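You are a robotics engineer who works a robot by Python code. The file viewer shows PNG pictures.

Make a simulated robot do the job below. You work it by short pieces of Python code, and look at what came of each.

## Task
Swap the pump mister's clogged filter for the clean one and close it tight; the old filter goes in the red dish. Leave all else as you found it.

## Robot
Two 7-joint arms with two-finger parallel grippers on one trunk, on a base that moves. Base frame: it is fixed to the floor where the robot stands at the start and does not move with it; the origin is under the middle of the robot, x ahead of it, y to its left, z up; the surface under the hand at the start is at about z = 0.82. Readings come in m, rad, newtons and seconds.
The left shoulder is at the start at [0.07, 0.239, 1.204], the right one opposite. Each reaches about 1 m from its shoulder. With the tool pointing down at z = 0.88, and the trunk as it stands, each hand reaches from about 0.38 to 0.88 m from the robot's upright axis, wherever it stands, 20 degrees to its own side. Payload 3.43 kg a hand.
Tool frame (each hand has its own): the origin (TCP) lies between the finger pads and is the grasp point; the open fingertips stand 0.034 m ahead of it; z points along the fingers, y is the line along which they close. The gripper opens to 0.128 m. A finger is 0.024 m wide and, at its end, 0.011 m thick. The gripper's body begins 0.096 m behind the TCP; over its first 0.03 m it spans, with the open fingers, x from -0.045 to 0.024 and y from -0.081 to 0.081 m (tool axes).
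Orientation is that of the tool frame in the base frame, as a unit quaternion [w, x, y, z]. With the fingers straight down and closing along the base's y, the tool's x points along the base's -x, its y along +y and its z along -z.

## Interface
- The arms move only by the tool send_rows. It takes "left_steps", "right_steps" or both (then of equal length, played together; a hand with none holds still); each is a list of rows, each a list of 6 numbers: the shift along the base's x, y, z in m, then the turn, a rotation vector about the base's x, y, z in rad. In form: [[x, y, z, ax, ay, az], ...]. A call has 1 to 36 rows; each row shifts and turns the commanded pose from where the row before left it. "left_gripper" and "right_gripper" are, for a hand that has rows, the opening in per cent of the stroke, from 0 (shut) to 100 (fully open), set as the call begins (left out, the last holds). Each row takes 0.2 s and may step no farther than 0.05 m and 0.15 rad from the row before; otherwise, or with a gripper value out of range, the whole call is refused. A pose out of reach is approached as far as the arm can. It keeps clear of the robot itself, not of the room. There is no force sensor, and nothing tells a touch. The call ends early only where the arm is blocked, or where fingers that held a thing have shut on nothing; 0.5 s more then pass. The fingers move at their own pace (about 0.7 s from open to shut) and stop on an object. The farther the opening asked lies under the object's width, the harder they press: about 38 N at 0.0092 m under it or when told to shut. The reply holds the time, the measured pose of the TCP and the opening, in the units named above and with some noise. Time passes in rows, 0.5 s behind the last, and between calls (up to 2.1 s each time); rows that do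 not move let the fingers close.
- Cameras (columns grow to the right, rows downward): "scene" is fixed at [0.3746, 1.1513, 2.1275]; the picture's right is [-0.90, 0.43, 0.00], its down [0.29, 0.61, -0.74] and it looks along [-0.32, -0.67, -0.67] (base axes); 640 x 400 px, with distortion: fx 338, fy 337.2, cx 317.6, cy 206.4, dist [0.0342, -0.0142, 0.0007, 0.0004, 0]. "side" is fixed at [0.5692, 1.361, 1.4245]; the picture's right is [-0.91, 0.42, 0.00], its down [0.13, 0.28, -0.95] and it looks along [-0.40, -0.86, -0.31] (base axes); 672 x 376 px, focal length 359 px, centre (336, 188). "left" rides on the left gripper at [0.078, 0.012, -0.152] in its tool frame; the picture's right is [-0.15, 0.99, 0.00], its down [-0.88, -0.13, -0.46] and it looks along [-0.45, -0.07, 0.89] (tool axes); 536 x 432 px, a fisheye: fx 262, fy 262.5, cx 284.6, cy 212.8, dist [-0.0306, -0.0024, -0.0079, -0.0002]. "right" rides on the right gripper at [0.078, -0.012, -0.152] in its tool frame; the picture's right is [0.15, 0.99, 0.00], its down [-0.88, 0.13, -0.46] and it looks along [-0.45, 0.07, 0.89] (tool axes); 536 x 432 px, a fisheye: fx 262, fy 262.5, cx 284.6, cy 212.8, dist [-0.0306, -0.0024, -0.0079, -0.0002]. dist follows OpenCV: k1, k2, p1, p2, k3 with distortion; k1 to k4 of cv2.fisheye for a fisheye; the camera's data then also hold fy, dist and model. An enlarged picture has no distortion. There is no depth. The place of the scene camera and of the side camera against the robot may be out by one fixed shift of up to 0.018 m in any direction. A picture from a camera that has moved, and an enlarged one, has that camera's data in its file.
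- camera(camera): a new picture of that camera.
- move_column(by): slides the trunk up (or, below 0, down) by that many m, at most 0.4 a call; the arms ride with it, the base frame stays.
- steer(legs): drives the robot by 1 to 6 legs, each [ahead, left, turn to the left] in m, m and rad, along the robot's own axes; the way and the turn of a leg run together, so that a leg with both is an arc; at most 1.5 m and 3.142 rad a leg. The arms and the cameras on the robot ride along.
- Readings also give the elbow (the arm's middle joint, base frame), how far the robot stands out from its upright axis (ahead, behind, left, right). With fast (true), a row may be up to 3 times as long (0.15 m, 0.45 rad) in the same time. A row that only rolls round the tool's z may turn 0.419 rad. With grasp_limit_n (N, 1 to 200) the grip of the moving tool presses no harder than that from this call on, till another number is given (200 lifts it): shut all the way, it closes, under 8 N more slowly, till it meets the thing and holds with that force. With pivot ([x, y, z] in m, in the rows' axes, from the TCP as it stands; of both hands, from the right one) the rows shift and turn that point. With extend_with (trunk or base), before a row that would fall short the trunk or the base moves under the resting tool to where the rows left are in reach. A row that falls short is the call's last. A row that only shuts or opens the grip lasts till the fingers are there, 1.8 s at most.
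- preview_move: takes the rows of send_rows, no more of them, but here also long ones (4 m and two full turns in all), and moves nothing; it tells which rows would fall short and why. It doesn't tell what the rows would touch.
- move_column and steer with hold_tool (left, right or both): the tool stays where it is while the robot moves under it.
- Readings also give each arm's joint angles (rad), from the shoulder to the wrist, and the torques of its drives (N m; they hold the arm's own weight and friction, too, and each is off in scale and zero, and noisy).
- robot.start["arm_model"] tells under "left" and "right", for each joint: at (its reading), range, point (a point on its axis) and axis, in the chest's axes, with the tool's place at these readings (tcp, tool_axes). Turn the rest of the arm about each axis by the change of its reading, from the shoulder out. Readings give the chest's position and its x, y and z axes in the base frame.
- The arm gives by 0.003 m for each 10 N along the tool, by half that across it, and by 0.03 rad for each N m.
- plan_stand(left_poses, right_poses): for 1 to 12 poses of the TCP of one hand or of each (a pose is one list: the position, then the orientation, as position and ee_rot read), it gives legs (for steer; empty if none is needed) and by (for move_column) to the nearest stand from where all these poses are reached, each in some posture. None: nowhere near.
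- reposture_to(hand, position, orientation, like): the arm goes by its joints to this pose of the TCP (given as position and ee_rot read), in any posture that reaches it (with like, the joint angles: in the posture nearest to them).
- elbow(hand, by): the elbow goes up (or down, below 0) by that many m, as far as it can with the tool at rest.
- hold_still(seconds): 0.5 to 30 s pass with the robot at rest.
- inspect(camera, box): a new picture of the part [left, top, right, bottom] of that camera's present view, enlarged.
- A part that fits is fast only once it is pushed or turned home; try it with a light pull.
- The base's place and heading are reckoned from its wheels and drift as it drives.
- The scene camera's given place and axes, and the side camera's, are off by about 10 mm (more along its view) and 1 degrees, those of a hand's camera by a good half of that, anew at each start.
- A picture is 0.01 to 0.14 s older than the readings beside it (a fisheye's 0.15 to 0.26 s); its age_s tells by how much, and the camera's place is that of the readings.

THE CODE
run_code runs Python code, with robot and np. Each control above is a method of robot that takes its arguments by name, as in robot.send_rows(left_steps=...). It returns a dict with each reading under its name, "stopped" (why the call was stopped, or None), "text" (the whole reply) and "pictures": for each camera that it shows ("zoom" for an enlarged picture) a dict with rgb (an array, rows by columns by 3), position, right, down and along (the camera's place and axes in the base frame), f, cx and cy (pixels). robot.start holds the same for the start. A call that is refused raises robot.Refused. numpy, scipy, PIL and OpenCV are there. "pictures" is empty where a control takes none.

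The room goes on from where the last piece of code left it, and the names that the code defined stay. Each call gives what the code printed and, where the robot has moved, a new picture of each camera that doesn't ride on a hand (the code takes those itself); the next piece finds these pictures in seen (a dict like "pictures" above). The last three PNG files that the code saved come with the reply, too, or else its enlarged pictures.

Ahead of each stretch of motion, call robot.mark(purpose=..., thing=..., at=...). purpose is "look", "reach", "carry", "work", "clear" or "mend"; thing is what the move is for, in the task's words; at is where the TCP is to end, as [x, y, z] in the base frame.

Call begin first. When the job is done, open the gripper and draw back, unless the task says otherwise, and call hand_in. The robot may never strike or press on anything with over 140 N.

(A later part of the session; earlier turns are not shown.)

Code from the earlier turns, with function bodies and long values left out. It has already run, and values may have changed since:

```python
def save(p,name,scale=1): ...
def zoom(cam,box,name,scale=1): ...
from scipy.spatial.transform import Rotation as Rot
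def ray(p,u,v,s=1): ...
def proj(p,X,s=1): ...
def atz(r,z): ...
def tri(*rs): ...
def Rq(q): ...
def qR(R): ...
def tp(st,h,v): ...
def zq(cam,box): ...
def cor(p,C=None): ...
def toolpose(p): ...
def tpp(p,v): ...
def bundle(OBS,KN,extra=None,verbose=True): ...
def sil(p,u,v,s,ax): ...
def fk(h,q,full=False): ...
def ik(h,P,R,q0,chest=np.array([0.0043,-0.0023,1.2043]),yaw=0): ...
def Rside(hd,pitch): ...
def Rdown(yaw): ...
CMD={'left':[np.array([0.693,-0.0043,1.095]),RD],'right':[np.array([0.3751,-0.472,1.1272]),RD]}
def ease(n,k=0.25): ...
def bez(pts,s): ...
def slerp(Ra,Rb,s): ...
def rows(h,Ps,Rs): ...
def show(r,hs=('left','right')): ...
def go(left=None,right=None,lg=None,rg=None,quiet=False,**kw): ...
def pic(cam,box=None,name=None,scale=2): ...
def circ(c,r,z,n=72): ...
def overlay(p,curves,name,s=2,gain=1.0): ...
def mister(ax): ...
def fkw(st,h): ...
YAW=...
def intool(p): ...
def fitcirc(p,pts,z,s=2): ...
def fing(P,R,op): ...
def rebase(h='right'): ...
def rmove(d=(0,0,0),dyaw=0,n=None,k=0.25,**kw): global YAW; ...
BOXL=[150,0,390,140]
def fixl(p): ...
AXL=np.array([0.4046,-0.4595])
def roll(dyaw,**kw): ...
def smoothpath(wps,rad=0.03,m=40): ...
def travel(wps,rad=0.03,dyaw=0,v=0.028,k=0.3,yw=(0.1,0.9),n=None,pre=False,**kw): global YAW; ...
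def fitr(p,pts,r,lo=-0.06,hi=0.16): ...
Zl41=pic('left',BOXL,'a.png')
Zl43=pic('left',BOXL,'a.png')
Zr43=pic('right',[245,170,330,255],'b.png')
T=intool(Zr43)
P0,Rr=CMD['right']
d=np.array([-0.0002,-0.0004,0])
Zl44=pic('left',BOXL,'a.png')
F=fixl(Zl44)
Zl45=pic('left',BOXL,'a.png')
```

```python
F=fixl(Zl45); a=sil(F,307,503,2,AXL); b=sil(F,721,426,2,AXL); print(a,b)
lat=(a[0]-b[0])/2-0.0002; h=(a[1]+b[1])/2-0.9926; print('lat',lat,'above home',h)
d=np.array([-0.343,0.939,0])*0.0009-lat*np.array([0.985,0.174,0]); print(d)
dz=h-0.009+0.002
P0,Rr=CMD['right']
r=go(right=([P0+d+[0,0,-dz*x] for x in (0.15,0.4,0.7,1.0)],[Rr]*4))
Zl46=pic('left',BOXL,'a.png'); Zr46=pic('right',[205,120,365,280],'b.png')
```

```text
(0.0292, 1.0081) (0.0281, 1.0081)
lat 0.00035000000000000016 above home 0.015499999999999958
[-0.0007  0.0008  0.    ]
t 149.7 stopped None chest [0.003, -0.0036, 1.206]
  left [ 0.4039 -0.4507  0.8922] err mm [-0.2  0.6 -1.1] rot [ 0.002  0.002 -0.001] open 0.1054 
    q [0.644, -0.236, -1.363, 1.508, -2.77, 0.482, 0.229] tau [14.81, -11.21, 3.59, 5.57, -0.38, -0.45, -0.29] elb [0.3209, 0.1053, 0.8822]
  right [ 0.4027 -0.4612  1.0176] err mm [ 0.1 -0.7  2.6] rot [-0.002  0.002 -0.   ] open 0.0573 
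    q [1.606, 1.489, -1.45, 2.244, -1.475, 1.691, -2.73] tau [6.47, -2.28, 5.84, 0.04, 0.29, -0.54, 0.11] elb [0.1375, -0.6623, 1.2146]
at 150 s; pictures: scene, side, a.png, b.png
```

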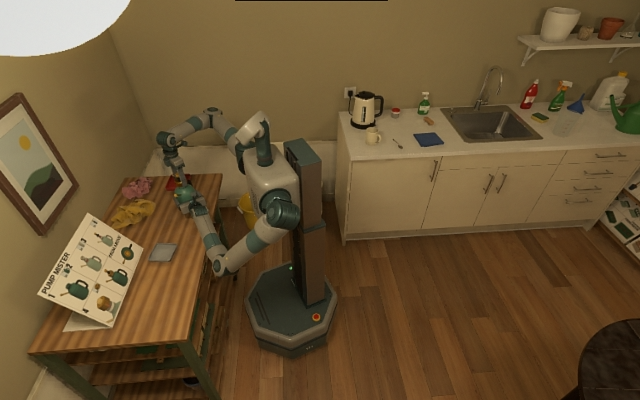

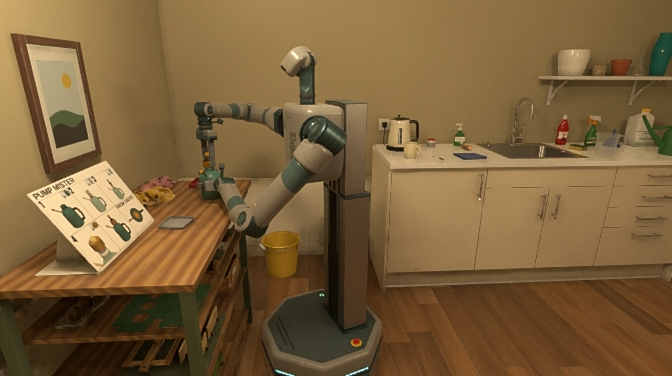

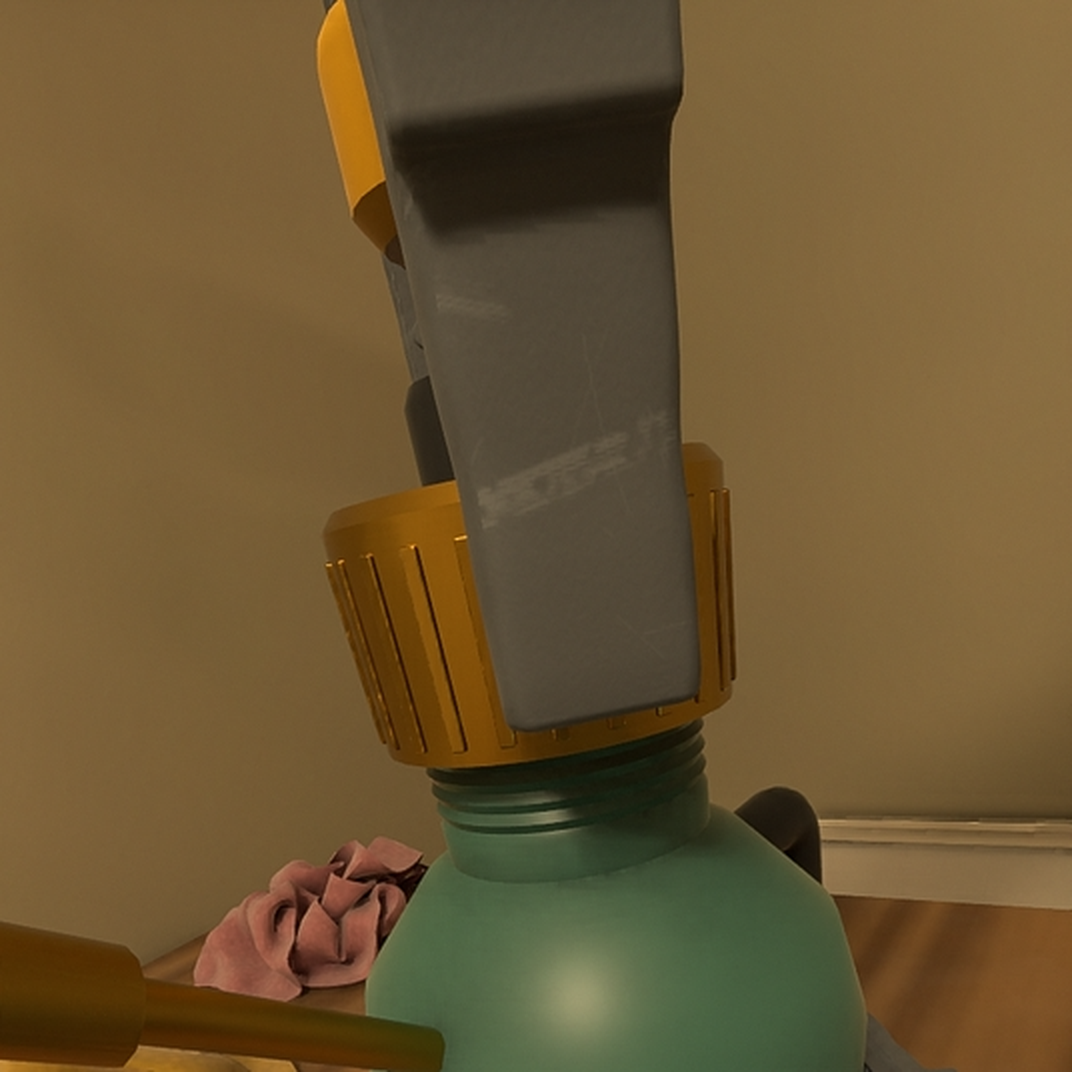

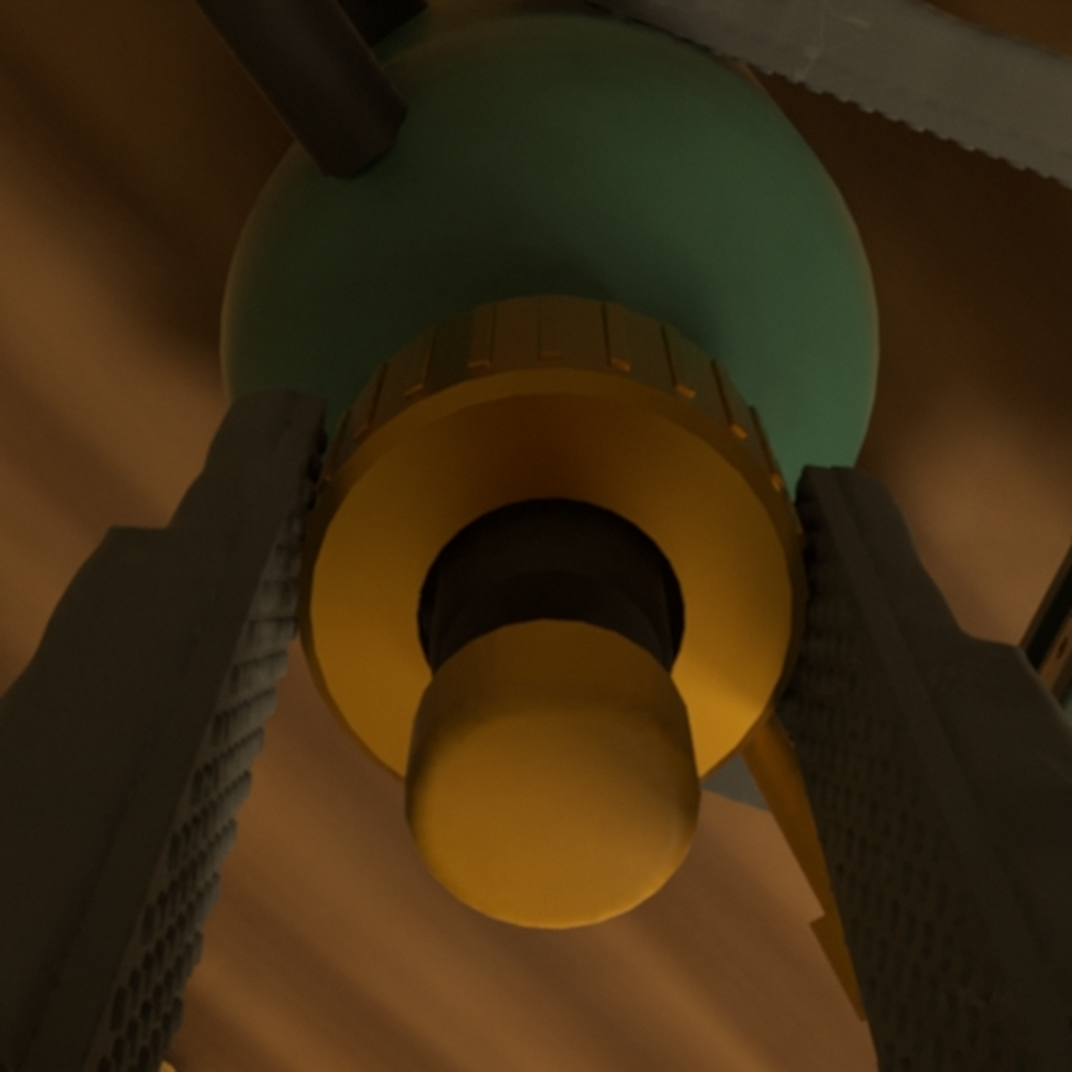

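```python
F=fixl(Zl46); print(sil(F,327,564,2,AXL),sil(F,727,490,2,AXL))
def screw(dyaw,off=(0,0),extra=0,n=None,k=0.08,**kw):
    global YAW
    if n is None: n=int(np.ceil(abs(dyaw)/0.147/(1-k)))
    P0,R0_=CMD['right']; o=np.array([*off,0.]); C=P0+R0_.apply(o); s=ease(n,k)
    Rs=[Rot.from_euler('z',dyaw*x)*R0_ for x in s]
    Ps=[C-R.apply(o)+[0,0,(0.003*dyaw/2/np.pi+extra)*x] for R,x in zip(Rs,s)]
    r=go(right=(Ps,Rs),**kw); YAW+=dyaw; return r
robot.mark(purpose='work',thing="pump mister's collar",at=[0.405,-0.4605,1.008])
r=screw(-1.8,(-0.0017,0))
Zl47=pic('left',BOXL,'a.png'); Zr47=pic('right',[205,120,365,280],'b.png')
```

```text
(0.0291, 1.0016) (0.0286, 1.0015)
t 153.0 stopped None chest [0.0032, -0.0021, 1.2065]
  left [ 0.4038 -0.4505  0.8922] err mm [-0.3  0.8 -1.1] rot [ 0.002  0.002 -0.001] open 0.1054 
    q [0.649, -0.236, -1.367, 1.51, -2.77, 0.482, 0.237] tau [16.08, -11.43, 3.67, 6.03, 0.03, -0.89, -0.28] elb [0.3249, 0.109, 0.8847]
  right [ 0.405  -0.4578  1.0167] err mm [1.  0.4 2.6] rot [0.003 0.    0.008] open 0.0573 
    q [1.658, 1.484, -1.506, 2.243, -1.471, 1.684, -0.934] tau [7.1, -2.02, 6.18, -0.98, -0.3, 0.03, 0.09] elb [0.1376, -0.6635, 1.2142]
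at 153 s; pictures: scene, side, a.png, b.png
```

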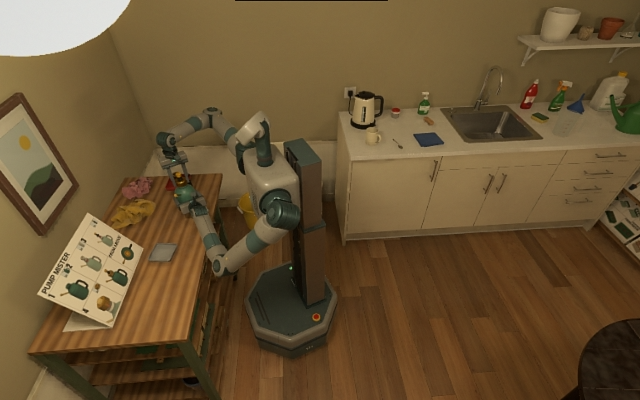

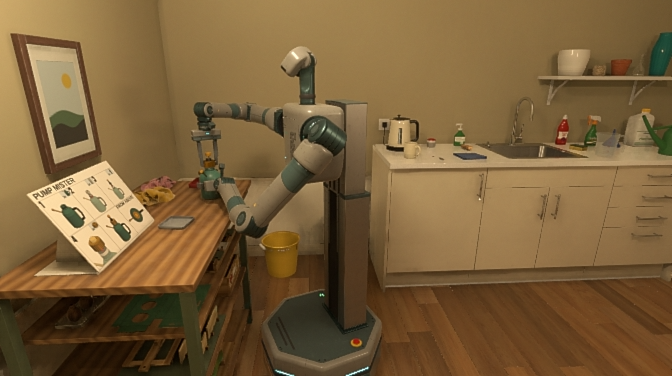

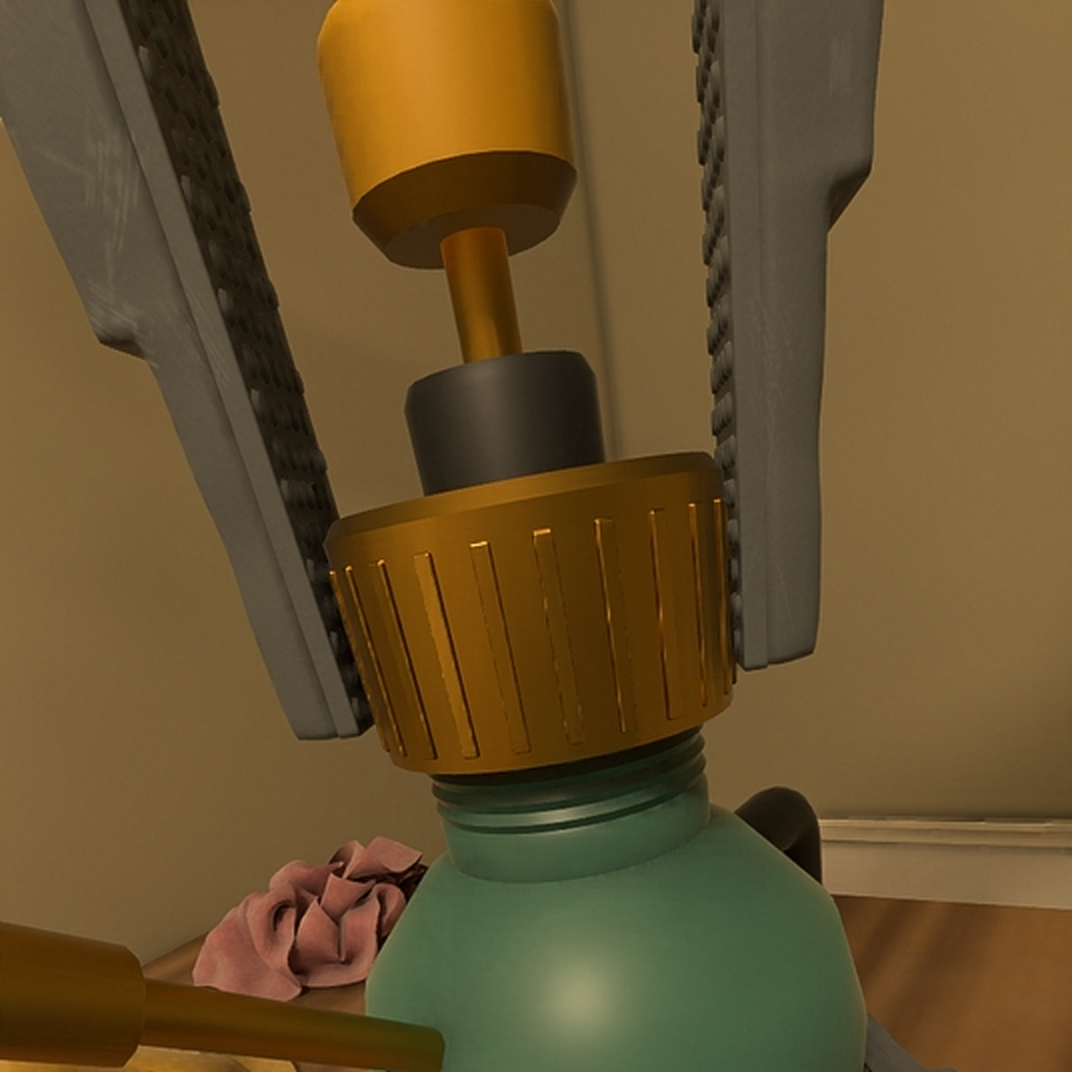

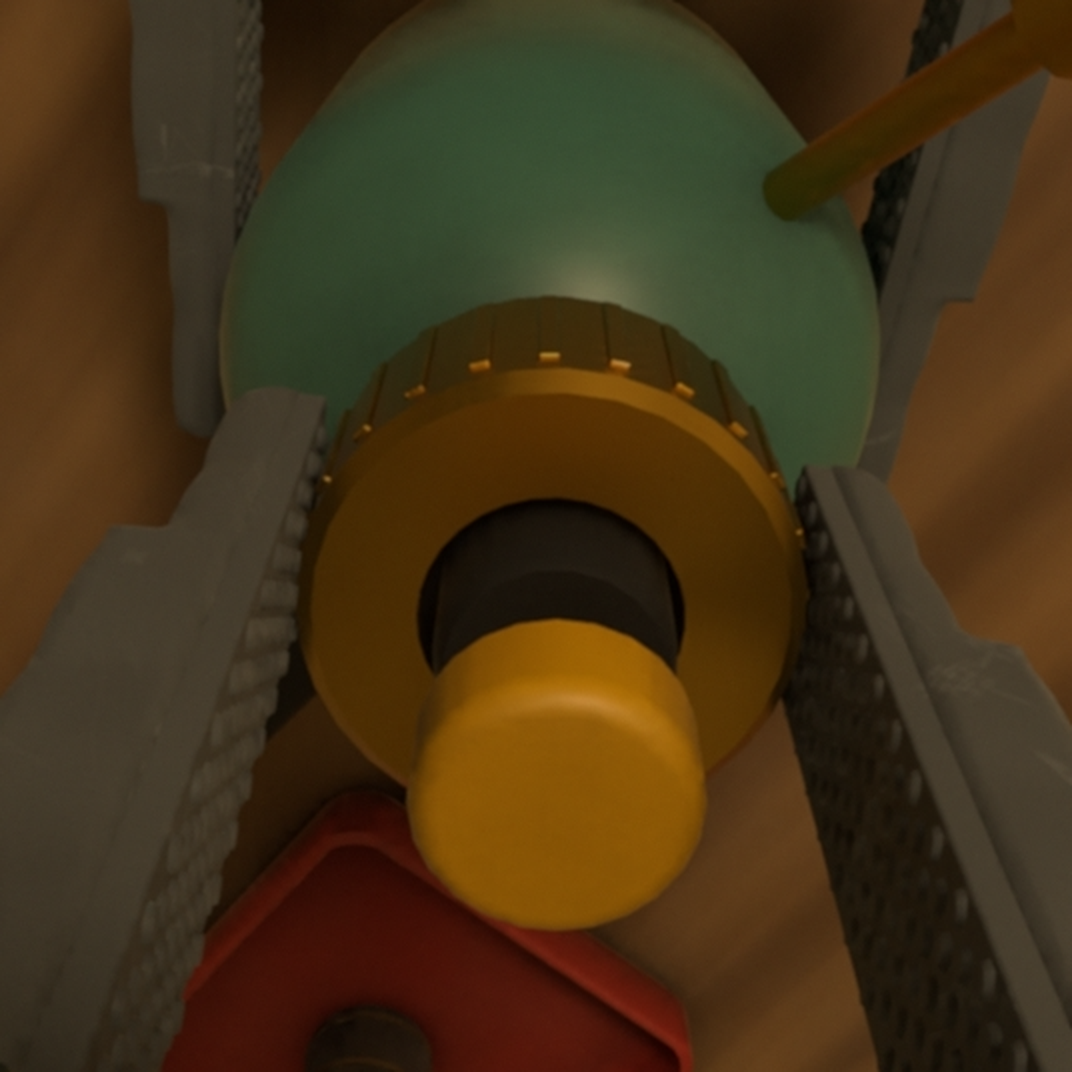

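```python
r=screw(-3.78,(-0.0017,0),extra=0.0015)
assert not r['stopped']
Zl48=pic('left',BOXL,'a.png')
d=CMD['right'][1].apply([-0.0017,0,0]); 
rmove((0,0,0.0005),n=1,k=0,rg=58,quiet=True)
def spin(dyaw,d0=(0,0,0),d1=(0,0,0),w=0.4,**kw):
    # a roll about the tool's axis; small shifts ride in the slow first and last rows
    global YAW
    m=int(np.ceil((abs(dyaw)-0.2-0.44)/w)); st=np.r_[0.1,0.22,np.full(m,(abs(dyaw)-0.64)/m),0.22,0.1]*np.sign(dyaw)
    P0,R0_=CMD['right']; Rs=[Rot.from_euler('z',a)*R0_ for a in np.cumsum(st)]
    Ps=[P0+np.array(d0)]*(len(st)-1)+[P0+np.array(d0)+np.array(d1)]
    r=go(right=(Ps,Rs),**kw); YAW+=dyaw; assert not r['stopped']; return r
spin(5.68,d1=d)
Zr49=pic('right',[205,120,365,280],'b.png'); Zl49=pic('left',BOXL,'c.png'); print(YAW)
```

```text
t 158.9 stopped None chest [0.0041, -0.0021, 1.2089]
  left [ 0.4036 -0.4504  0.8922] err mm [-0.5  0.9 -1.1] rot [ 0.001  0.001 -0.002] open 0.1054 
    q [0.646, -0.234, -1.37, 1.503, -2.772, 0.473, 0.236] tau [16.45, -10.42, 4.92, 6.17, -0.52, -0.92, -0.34] elb [0.3203, 0.1088, 0.8858]
  right [ 0.406  -0.4616  1.0155] err mm [ 2.6 -0.2  1.7] rot [ 0.    -0.     0.006] open 0.0573 
    q [1.496, 1.491, -1.353, 2.244, -1.491, 1.688, 2.84] tau [7.57, 1.39, 6.68, 0.08, 0.27, 0.06, 0.1] elb [0.1355, -0.6618, 1.211]
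t 163.4 stopped None chest [0.0035, -0.0034, 1.212]
  left [ 0.4037 -0.4507  0.8922] err mm [-0.4  0.6 -1.1] rot [ 0.002  0.002 -0.001] open 0.1054 
    q [0.641, -0.234, -1.37, 1.497, -2.773, 0.468, 0.23] tau [16.1, -9.22, 3.48, 4.87, -0.75, -0.82, -0.36] elb [0.3174, 0.111, 0.8871]
  right [ 0.4052 -0.4587  1.0133] err mm [ 1.   1.2 -1. ] rot [0.003 0.003 0.002] open 0.0744 
    q [1.365, 1.484, -1.227, 2.243, -1.496, 1.689, -2.831] tau [10.07, 3.05, 8.32, -0.91, -0.01, -0.04, 0.04] elb [0.1397, -0.6628, 1.2102]
0.4500000000000002
at 163 s; pictures: scene, side, a.png, b.png, c.png
```

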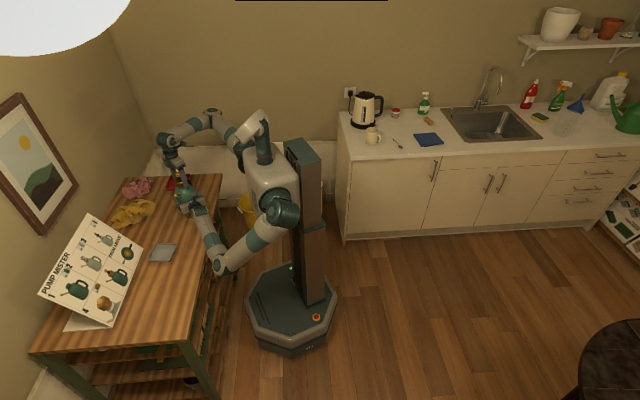

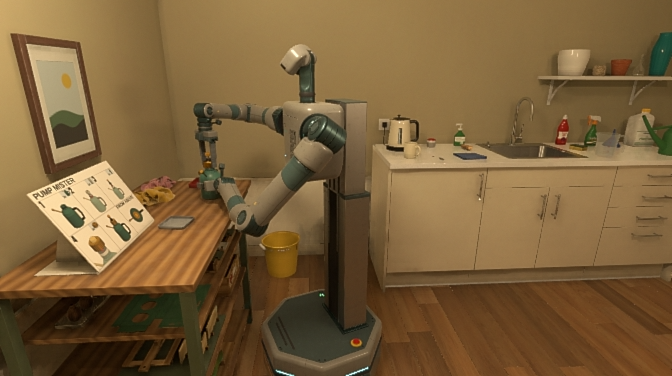

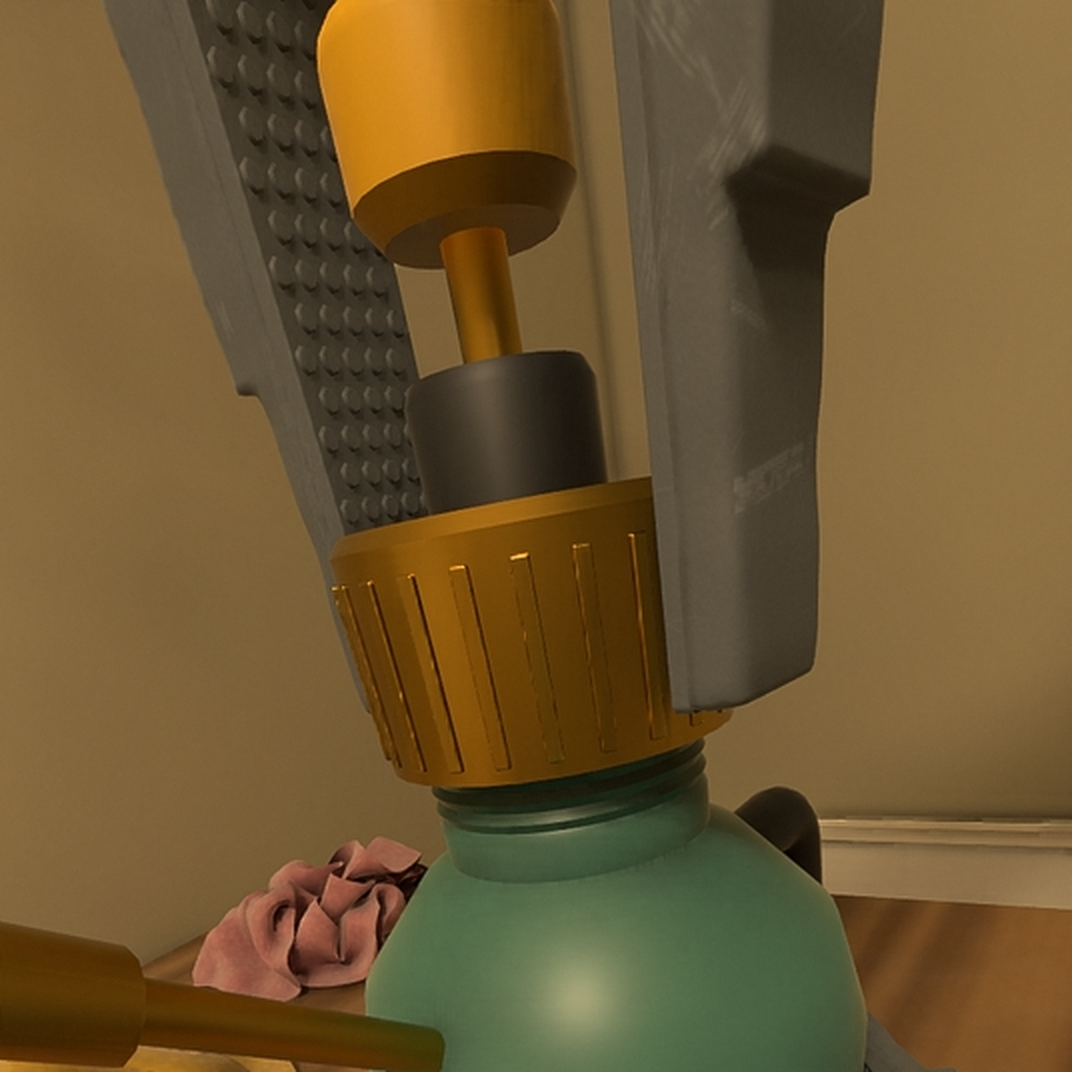

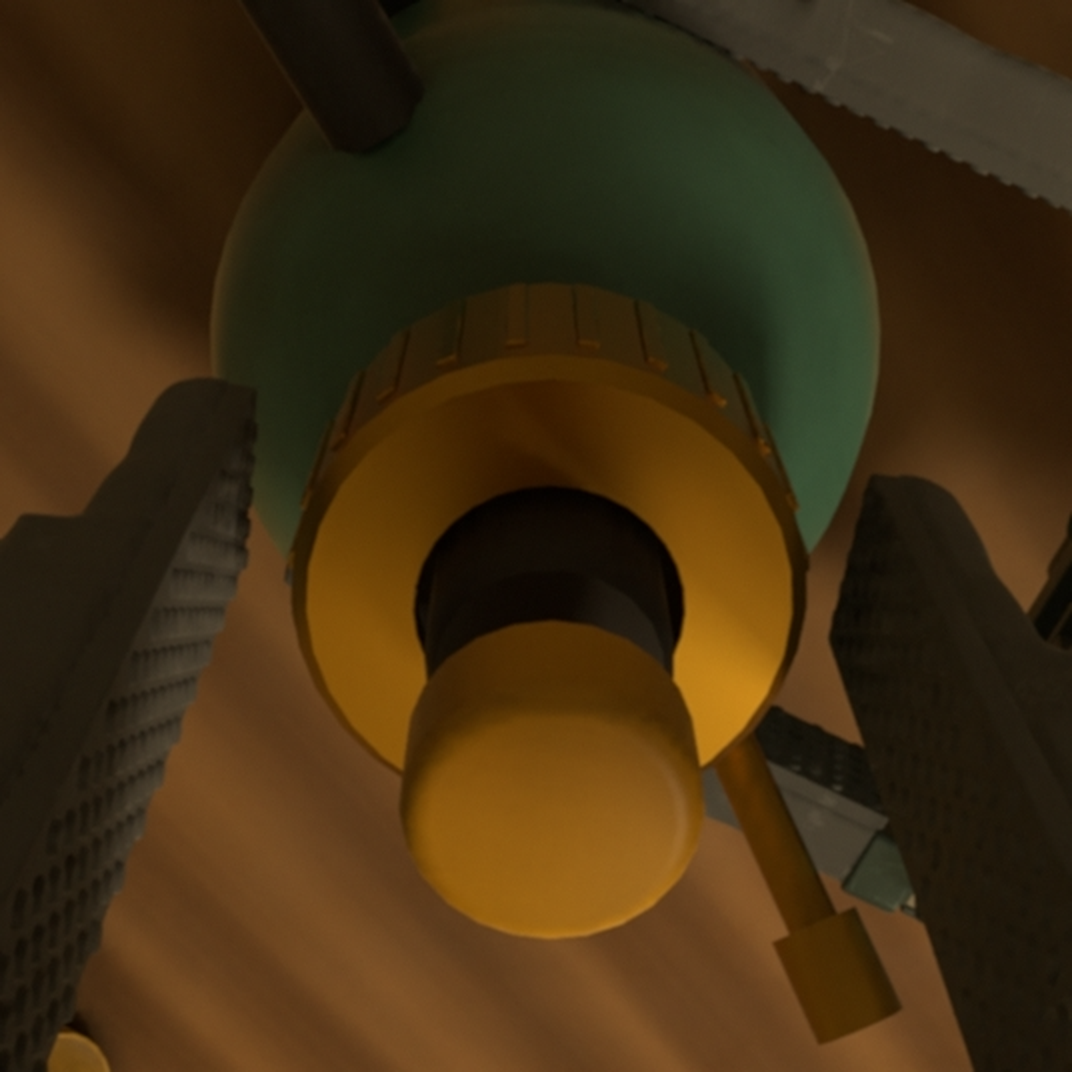

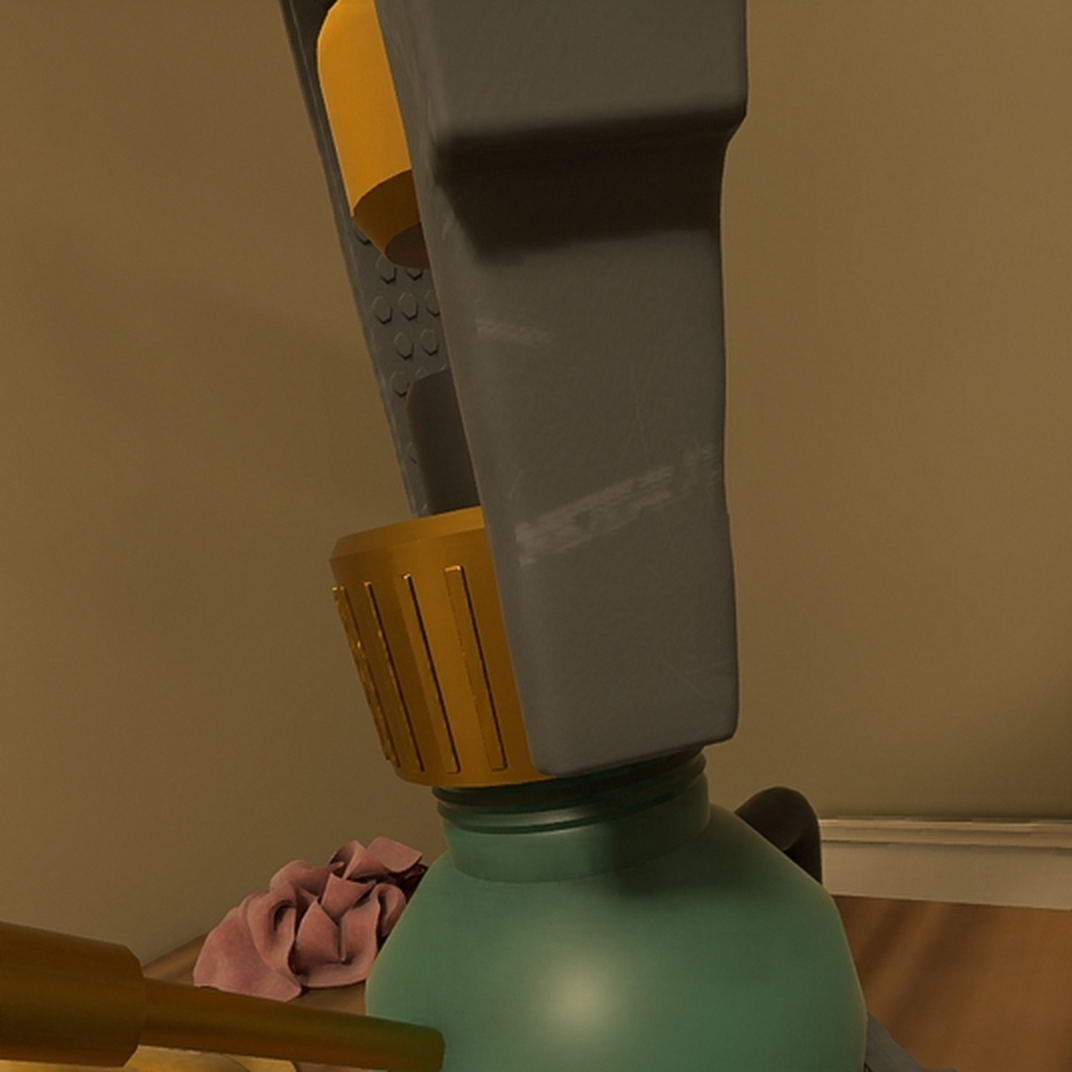

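```python
print(sil(fixl(Zl49),335,588,2,AXL))
rmove((0.0004,-0.0005,0),n=1,k=0,rg=50,quiet=True)
rmove(n=1,rg=0,quiet=True)
spin(-5.68,d0=(0,0,-0.0017),d1=(0,0,-0.001),w=0.28)
Zl50=pic('left',BOXL,'a.png')
rmove(n=1,rg=58,quiet=True)
spin(5.68)
Zr51=pic('right',[205,120,365,280],'c.png')
rmove(n=1,rg=0,quiet=True)
spin(-5.68,d0=(0,0,-0.0017),d1=(0,0,-0.001),w=0.28)
Zl52=pic('left',BOXL,'b.png')
```

```text
(0.029, 0.9988)
t 170.3 stopped None chest [0.0038, -0.003, 1.2101]
  left [ 0.4038 -0.4508  0.8922] err mm [-0.3  0.5 -1.1] rot [ 0.001  0.001 -0.002] open 0.1054 
    q [0.644, -0.234, -1.368, 1.501, -2.768, 0.473, 0.229] tau [14.69, -9.22, 2.6, 5.72, -0.38, -0.84, -0.23] elb [0.3224, 0.1072, 0.8854]
  right [ 0.4053 -0.4601  1.012 ] err mm [0.7 0.3 0.4] rot [ 0.003 -0.001  0.001] open 0.0564 
    q [1.422, 1.489, -1.29, 2.243, -1.497, 1.679, 2.843] tau [9.81, 3.44, 9.09, -1.23, -0.52, -0.16, 0.1] elb [0.1394, -0.665, 1.2102]
t 174.9 stopped None chest [0.0033, -0.004, 1.2129]
  left [ 0.4038 -0.4508  0.8922] err mm [-0.3  0.5 -1.1] rot [ 0.002  0.002 -0.001] open 0.1054 
    q [0.637, -0.234, -1.367, 1.499, -2.77, 0.469, 0.222] tau [15.05, -8.58, 3.67, 6.05, -0.21, -1.12, -0.21] elb [0.3192, 0.1071, 0.8888]
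  right [ 0.4061 -0.4609  1.0104] err mm [ 1.5 -0.5 -1.2] rot [-0.001  0.004  0.002] open 0.0744 
    q [1.333, 1.484, -1.203, 2.243, -1.508, 1.689, -2.833] tau [9.89, 3.9, 8.51, -0.48, -0.03, 0.07, 0.02] elb [0.1378, -0.6617, 1.2068]
t 180.8 stopped None chest [0.0034, -0.0031, 1.2138]
  left [ 0.404  -0.4509  0.8922] err mm [-0.1  0.4 -1.1] rot [ 0.002  0.005 -0.004] open 0.1054 
    q [0.637, -0.232, -1.367, 1.496, -2.763, 0.463, 0.218] tau [13.33, -9.92, 2.34, 5.16, -0.26, -0.68, -0.43] elb [0.3192, 0.1128, 0.8856]
  right [ 0.4061 -0.4594  1.0079] err mm [ 1.5  1.  -1. ] rot [-0.001  0.002  0.001] open 0.057 
    q [1.316, 1.48, -1.197, 2.246, -1.517, 1.684, 2.852] tau [12.28, 4.6, 9.58, -0.88, -0.29, -0.57, 0.07] elb [0.1395, -0.6618, 1.2076]
at 181 s; pictures: scene, side, a.png, c.png, b.png
```

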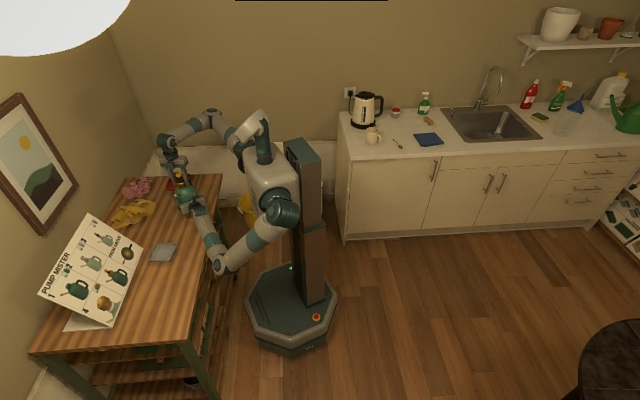

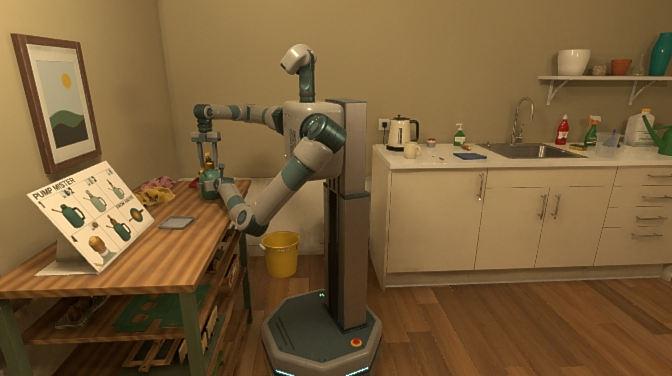

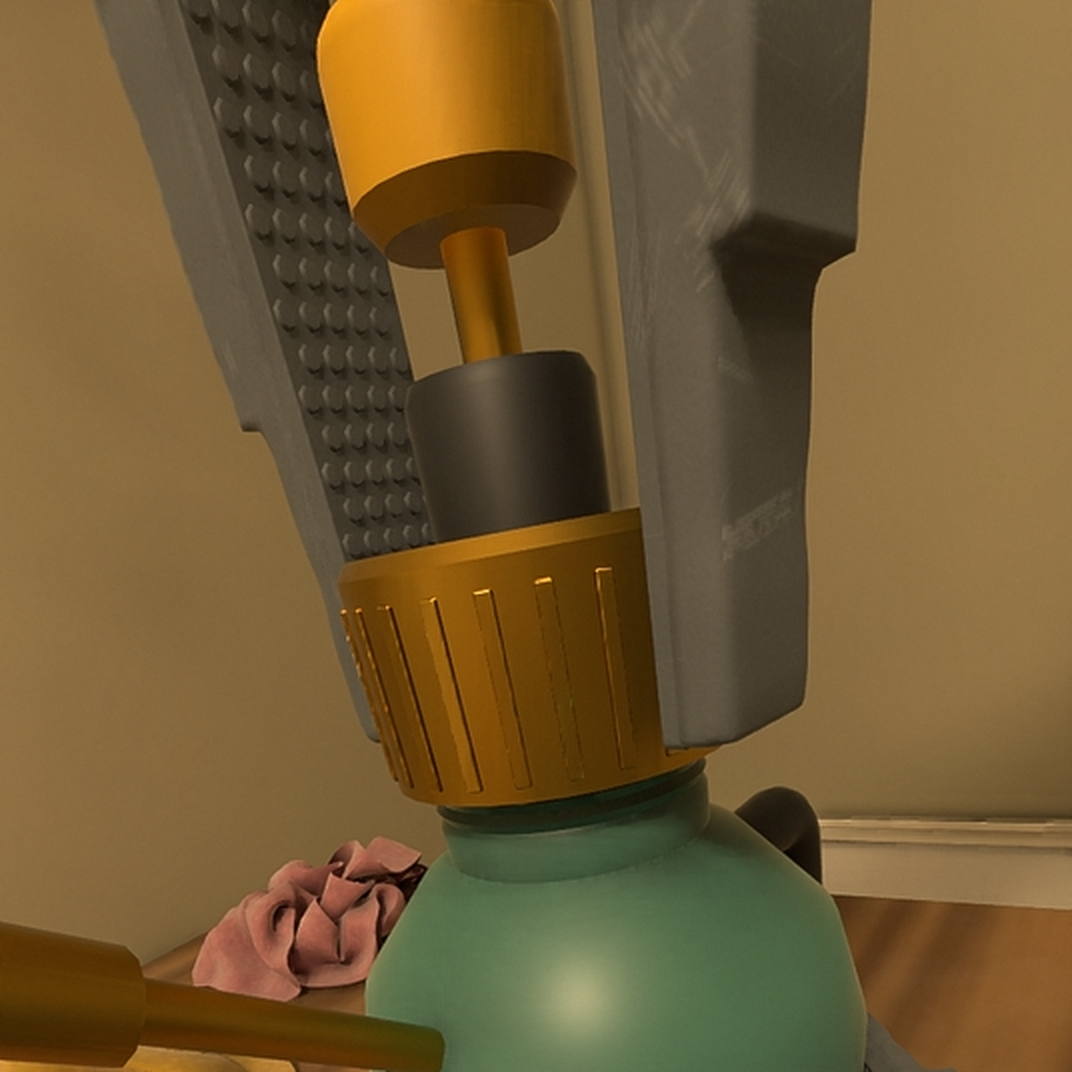

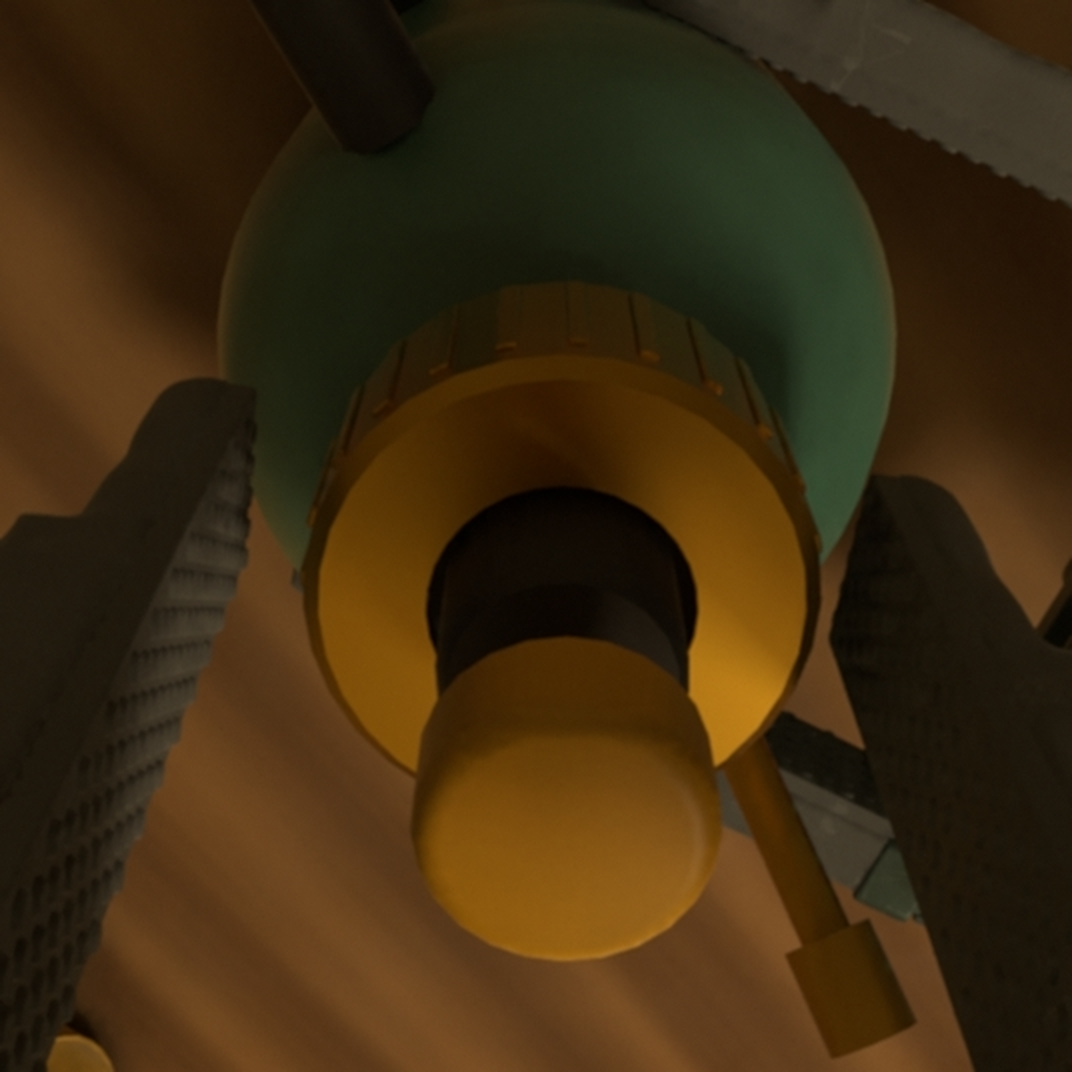

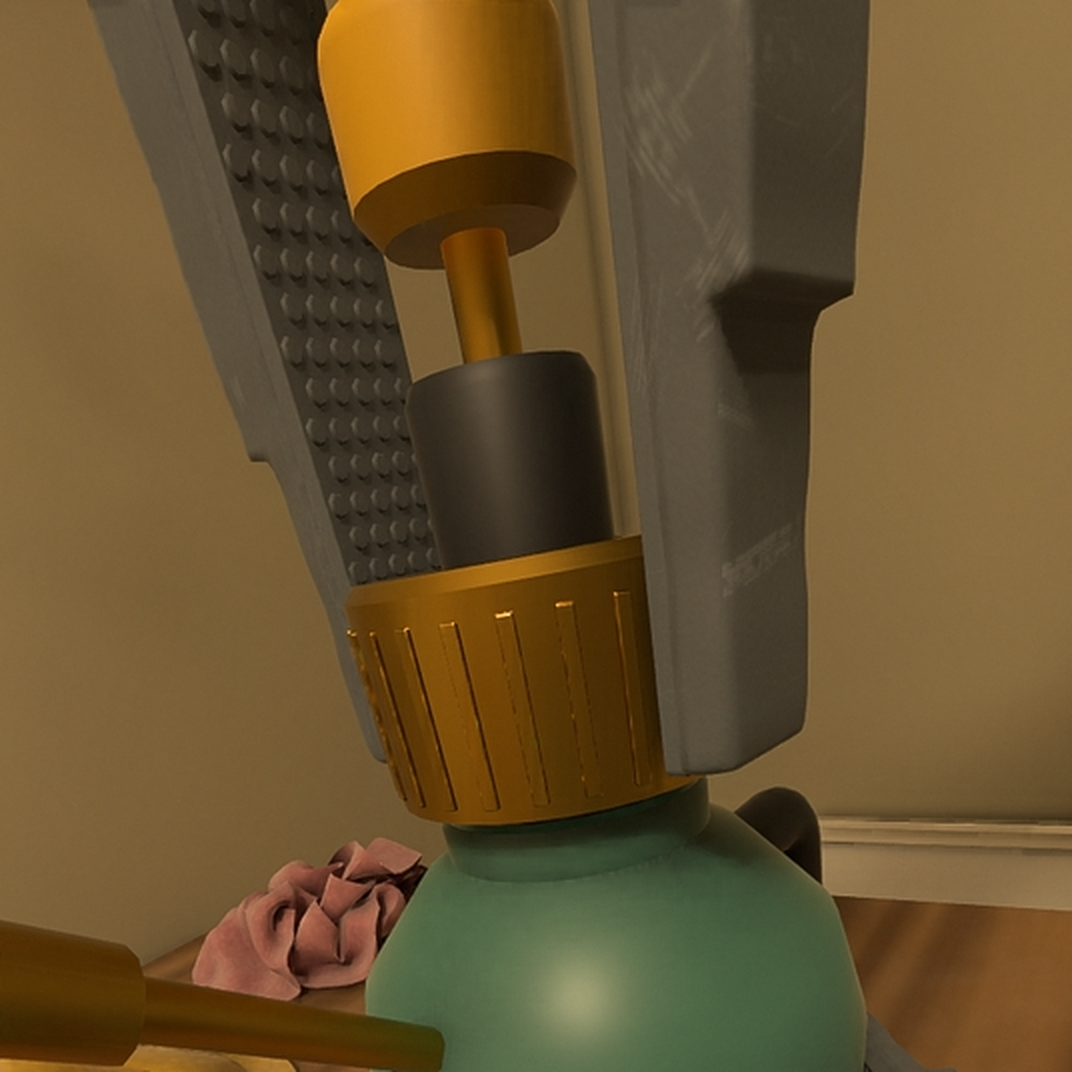

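```python
print(sil(fixl(Zl52),351,633,2,AXL))
rmove((0,0,-0.0008),n=1,k=0,rg=58,quiet=True)
spin(3.1)
rmove(n=1,rg=0,quiet=True)
Zr53=pic('right',[205,120,365,280],'b.png')
r=screw(-1.75,extra=-0.0006,k=0.15)
Zl54=pic('left',BOXL,'a.png'); Zr54=pic('right',[205,120,365,280],'c.png')
```

```text
(0.0287, 0.9934)
t 184.2 stopped None chest [0.0034, -0.0028, 1.2138]
  left [ 0.4038 -0.4508  0.8921] err mm [-0.3  0.5 -1.2] rot [ 0.001  0.003 -0.   ] open 0.1054 
    q [0.635, -0.234, -1.365, 1.496, -2.768, 0.464, 0.218] tau [14.16, -9.69, 3.61, 4.48, -0.74, -0.5, -0.33] elb [0.3196, 0.1072, 0.8893]
  right [ 0.4062 -0.4593  1.0075] err mm [ 1.6  1.1 -0.6] rot [0.001 0.003 0.005] open 0.0739 
    q [1.199, 1.478, -1.073, 2.244, -1.518, 1.693, -0.253] tau [9.85, 6.62, 8.7, -0.42, 0.06, -0.03, 0.03] elb [0.1383, -0.6634, 1.2057]
t 188.7 stopped None chest [0.0031, -0.0039, 1.213]
  left [ 0.4037 -0.4509  0.8921] err mm [-0.4  0.4 -1.2] rot [ 0.002  0.002 -0.001] open 0.1054 
    q [0.635, -0.232, -1.367, 1.497, -2.766, 0.464, 0.218] tau [14.6, -8.6, 2.66, 5.97, -0.51, -0.95, -0.2] elb [0.3177, 0.1095, 0.8886]
  right [ 0.4063 -0.4603  1.006 ] err mm [ 1.7  0.1 -0.7] rot [ 0.004 -0.001  0.   ] open 0.0572 
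    q [1.147, 1.482, -1.021, 2.248, -1.522, 1.689, 1.497] tau [10.0, 7.7, 9.23, 0.57, 0.53, -0.17, 0.12] elb [0.1361, -0.6651, 1.2033]
at 189 s; pictures: scene, side, b.png, a.png, c.png
```

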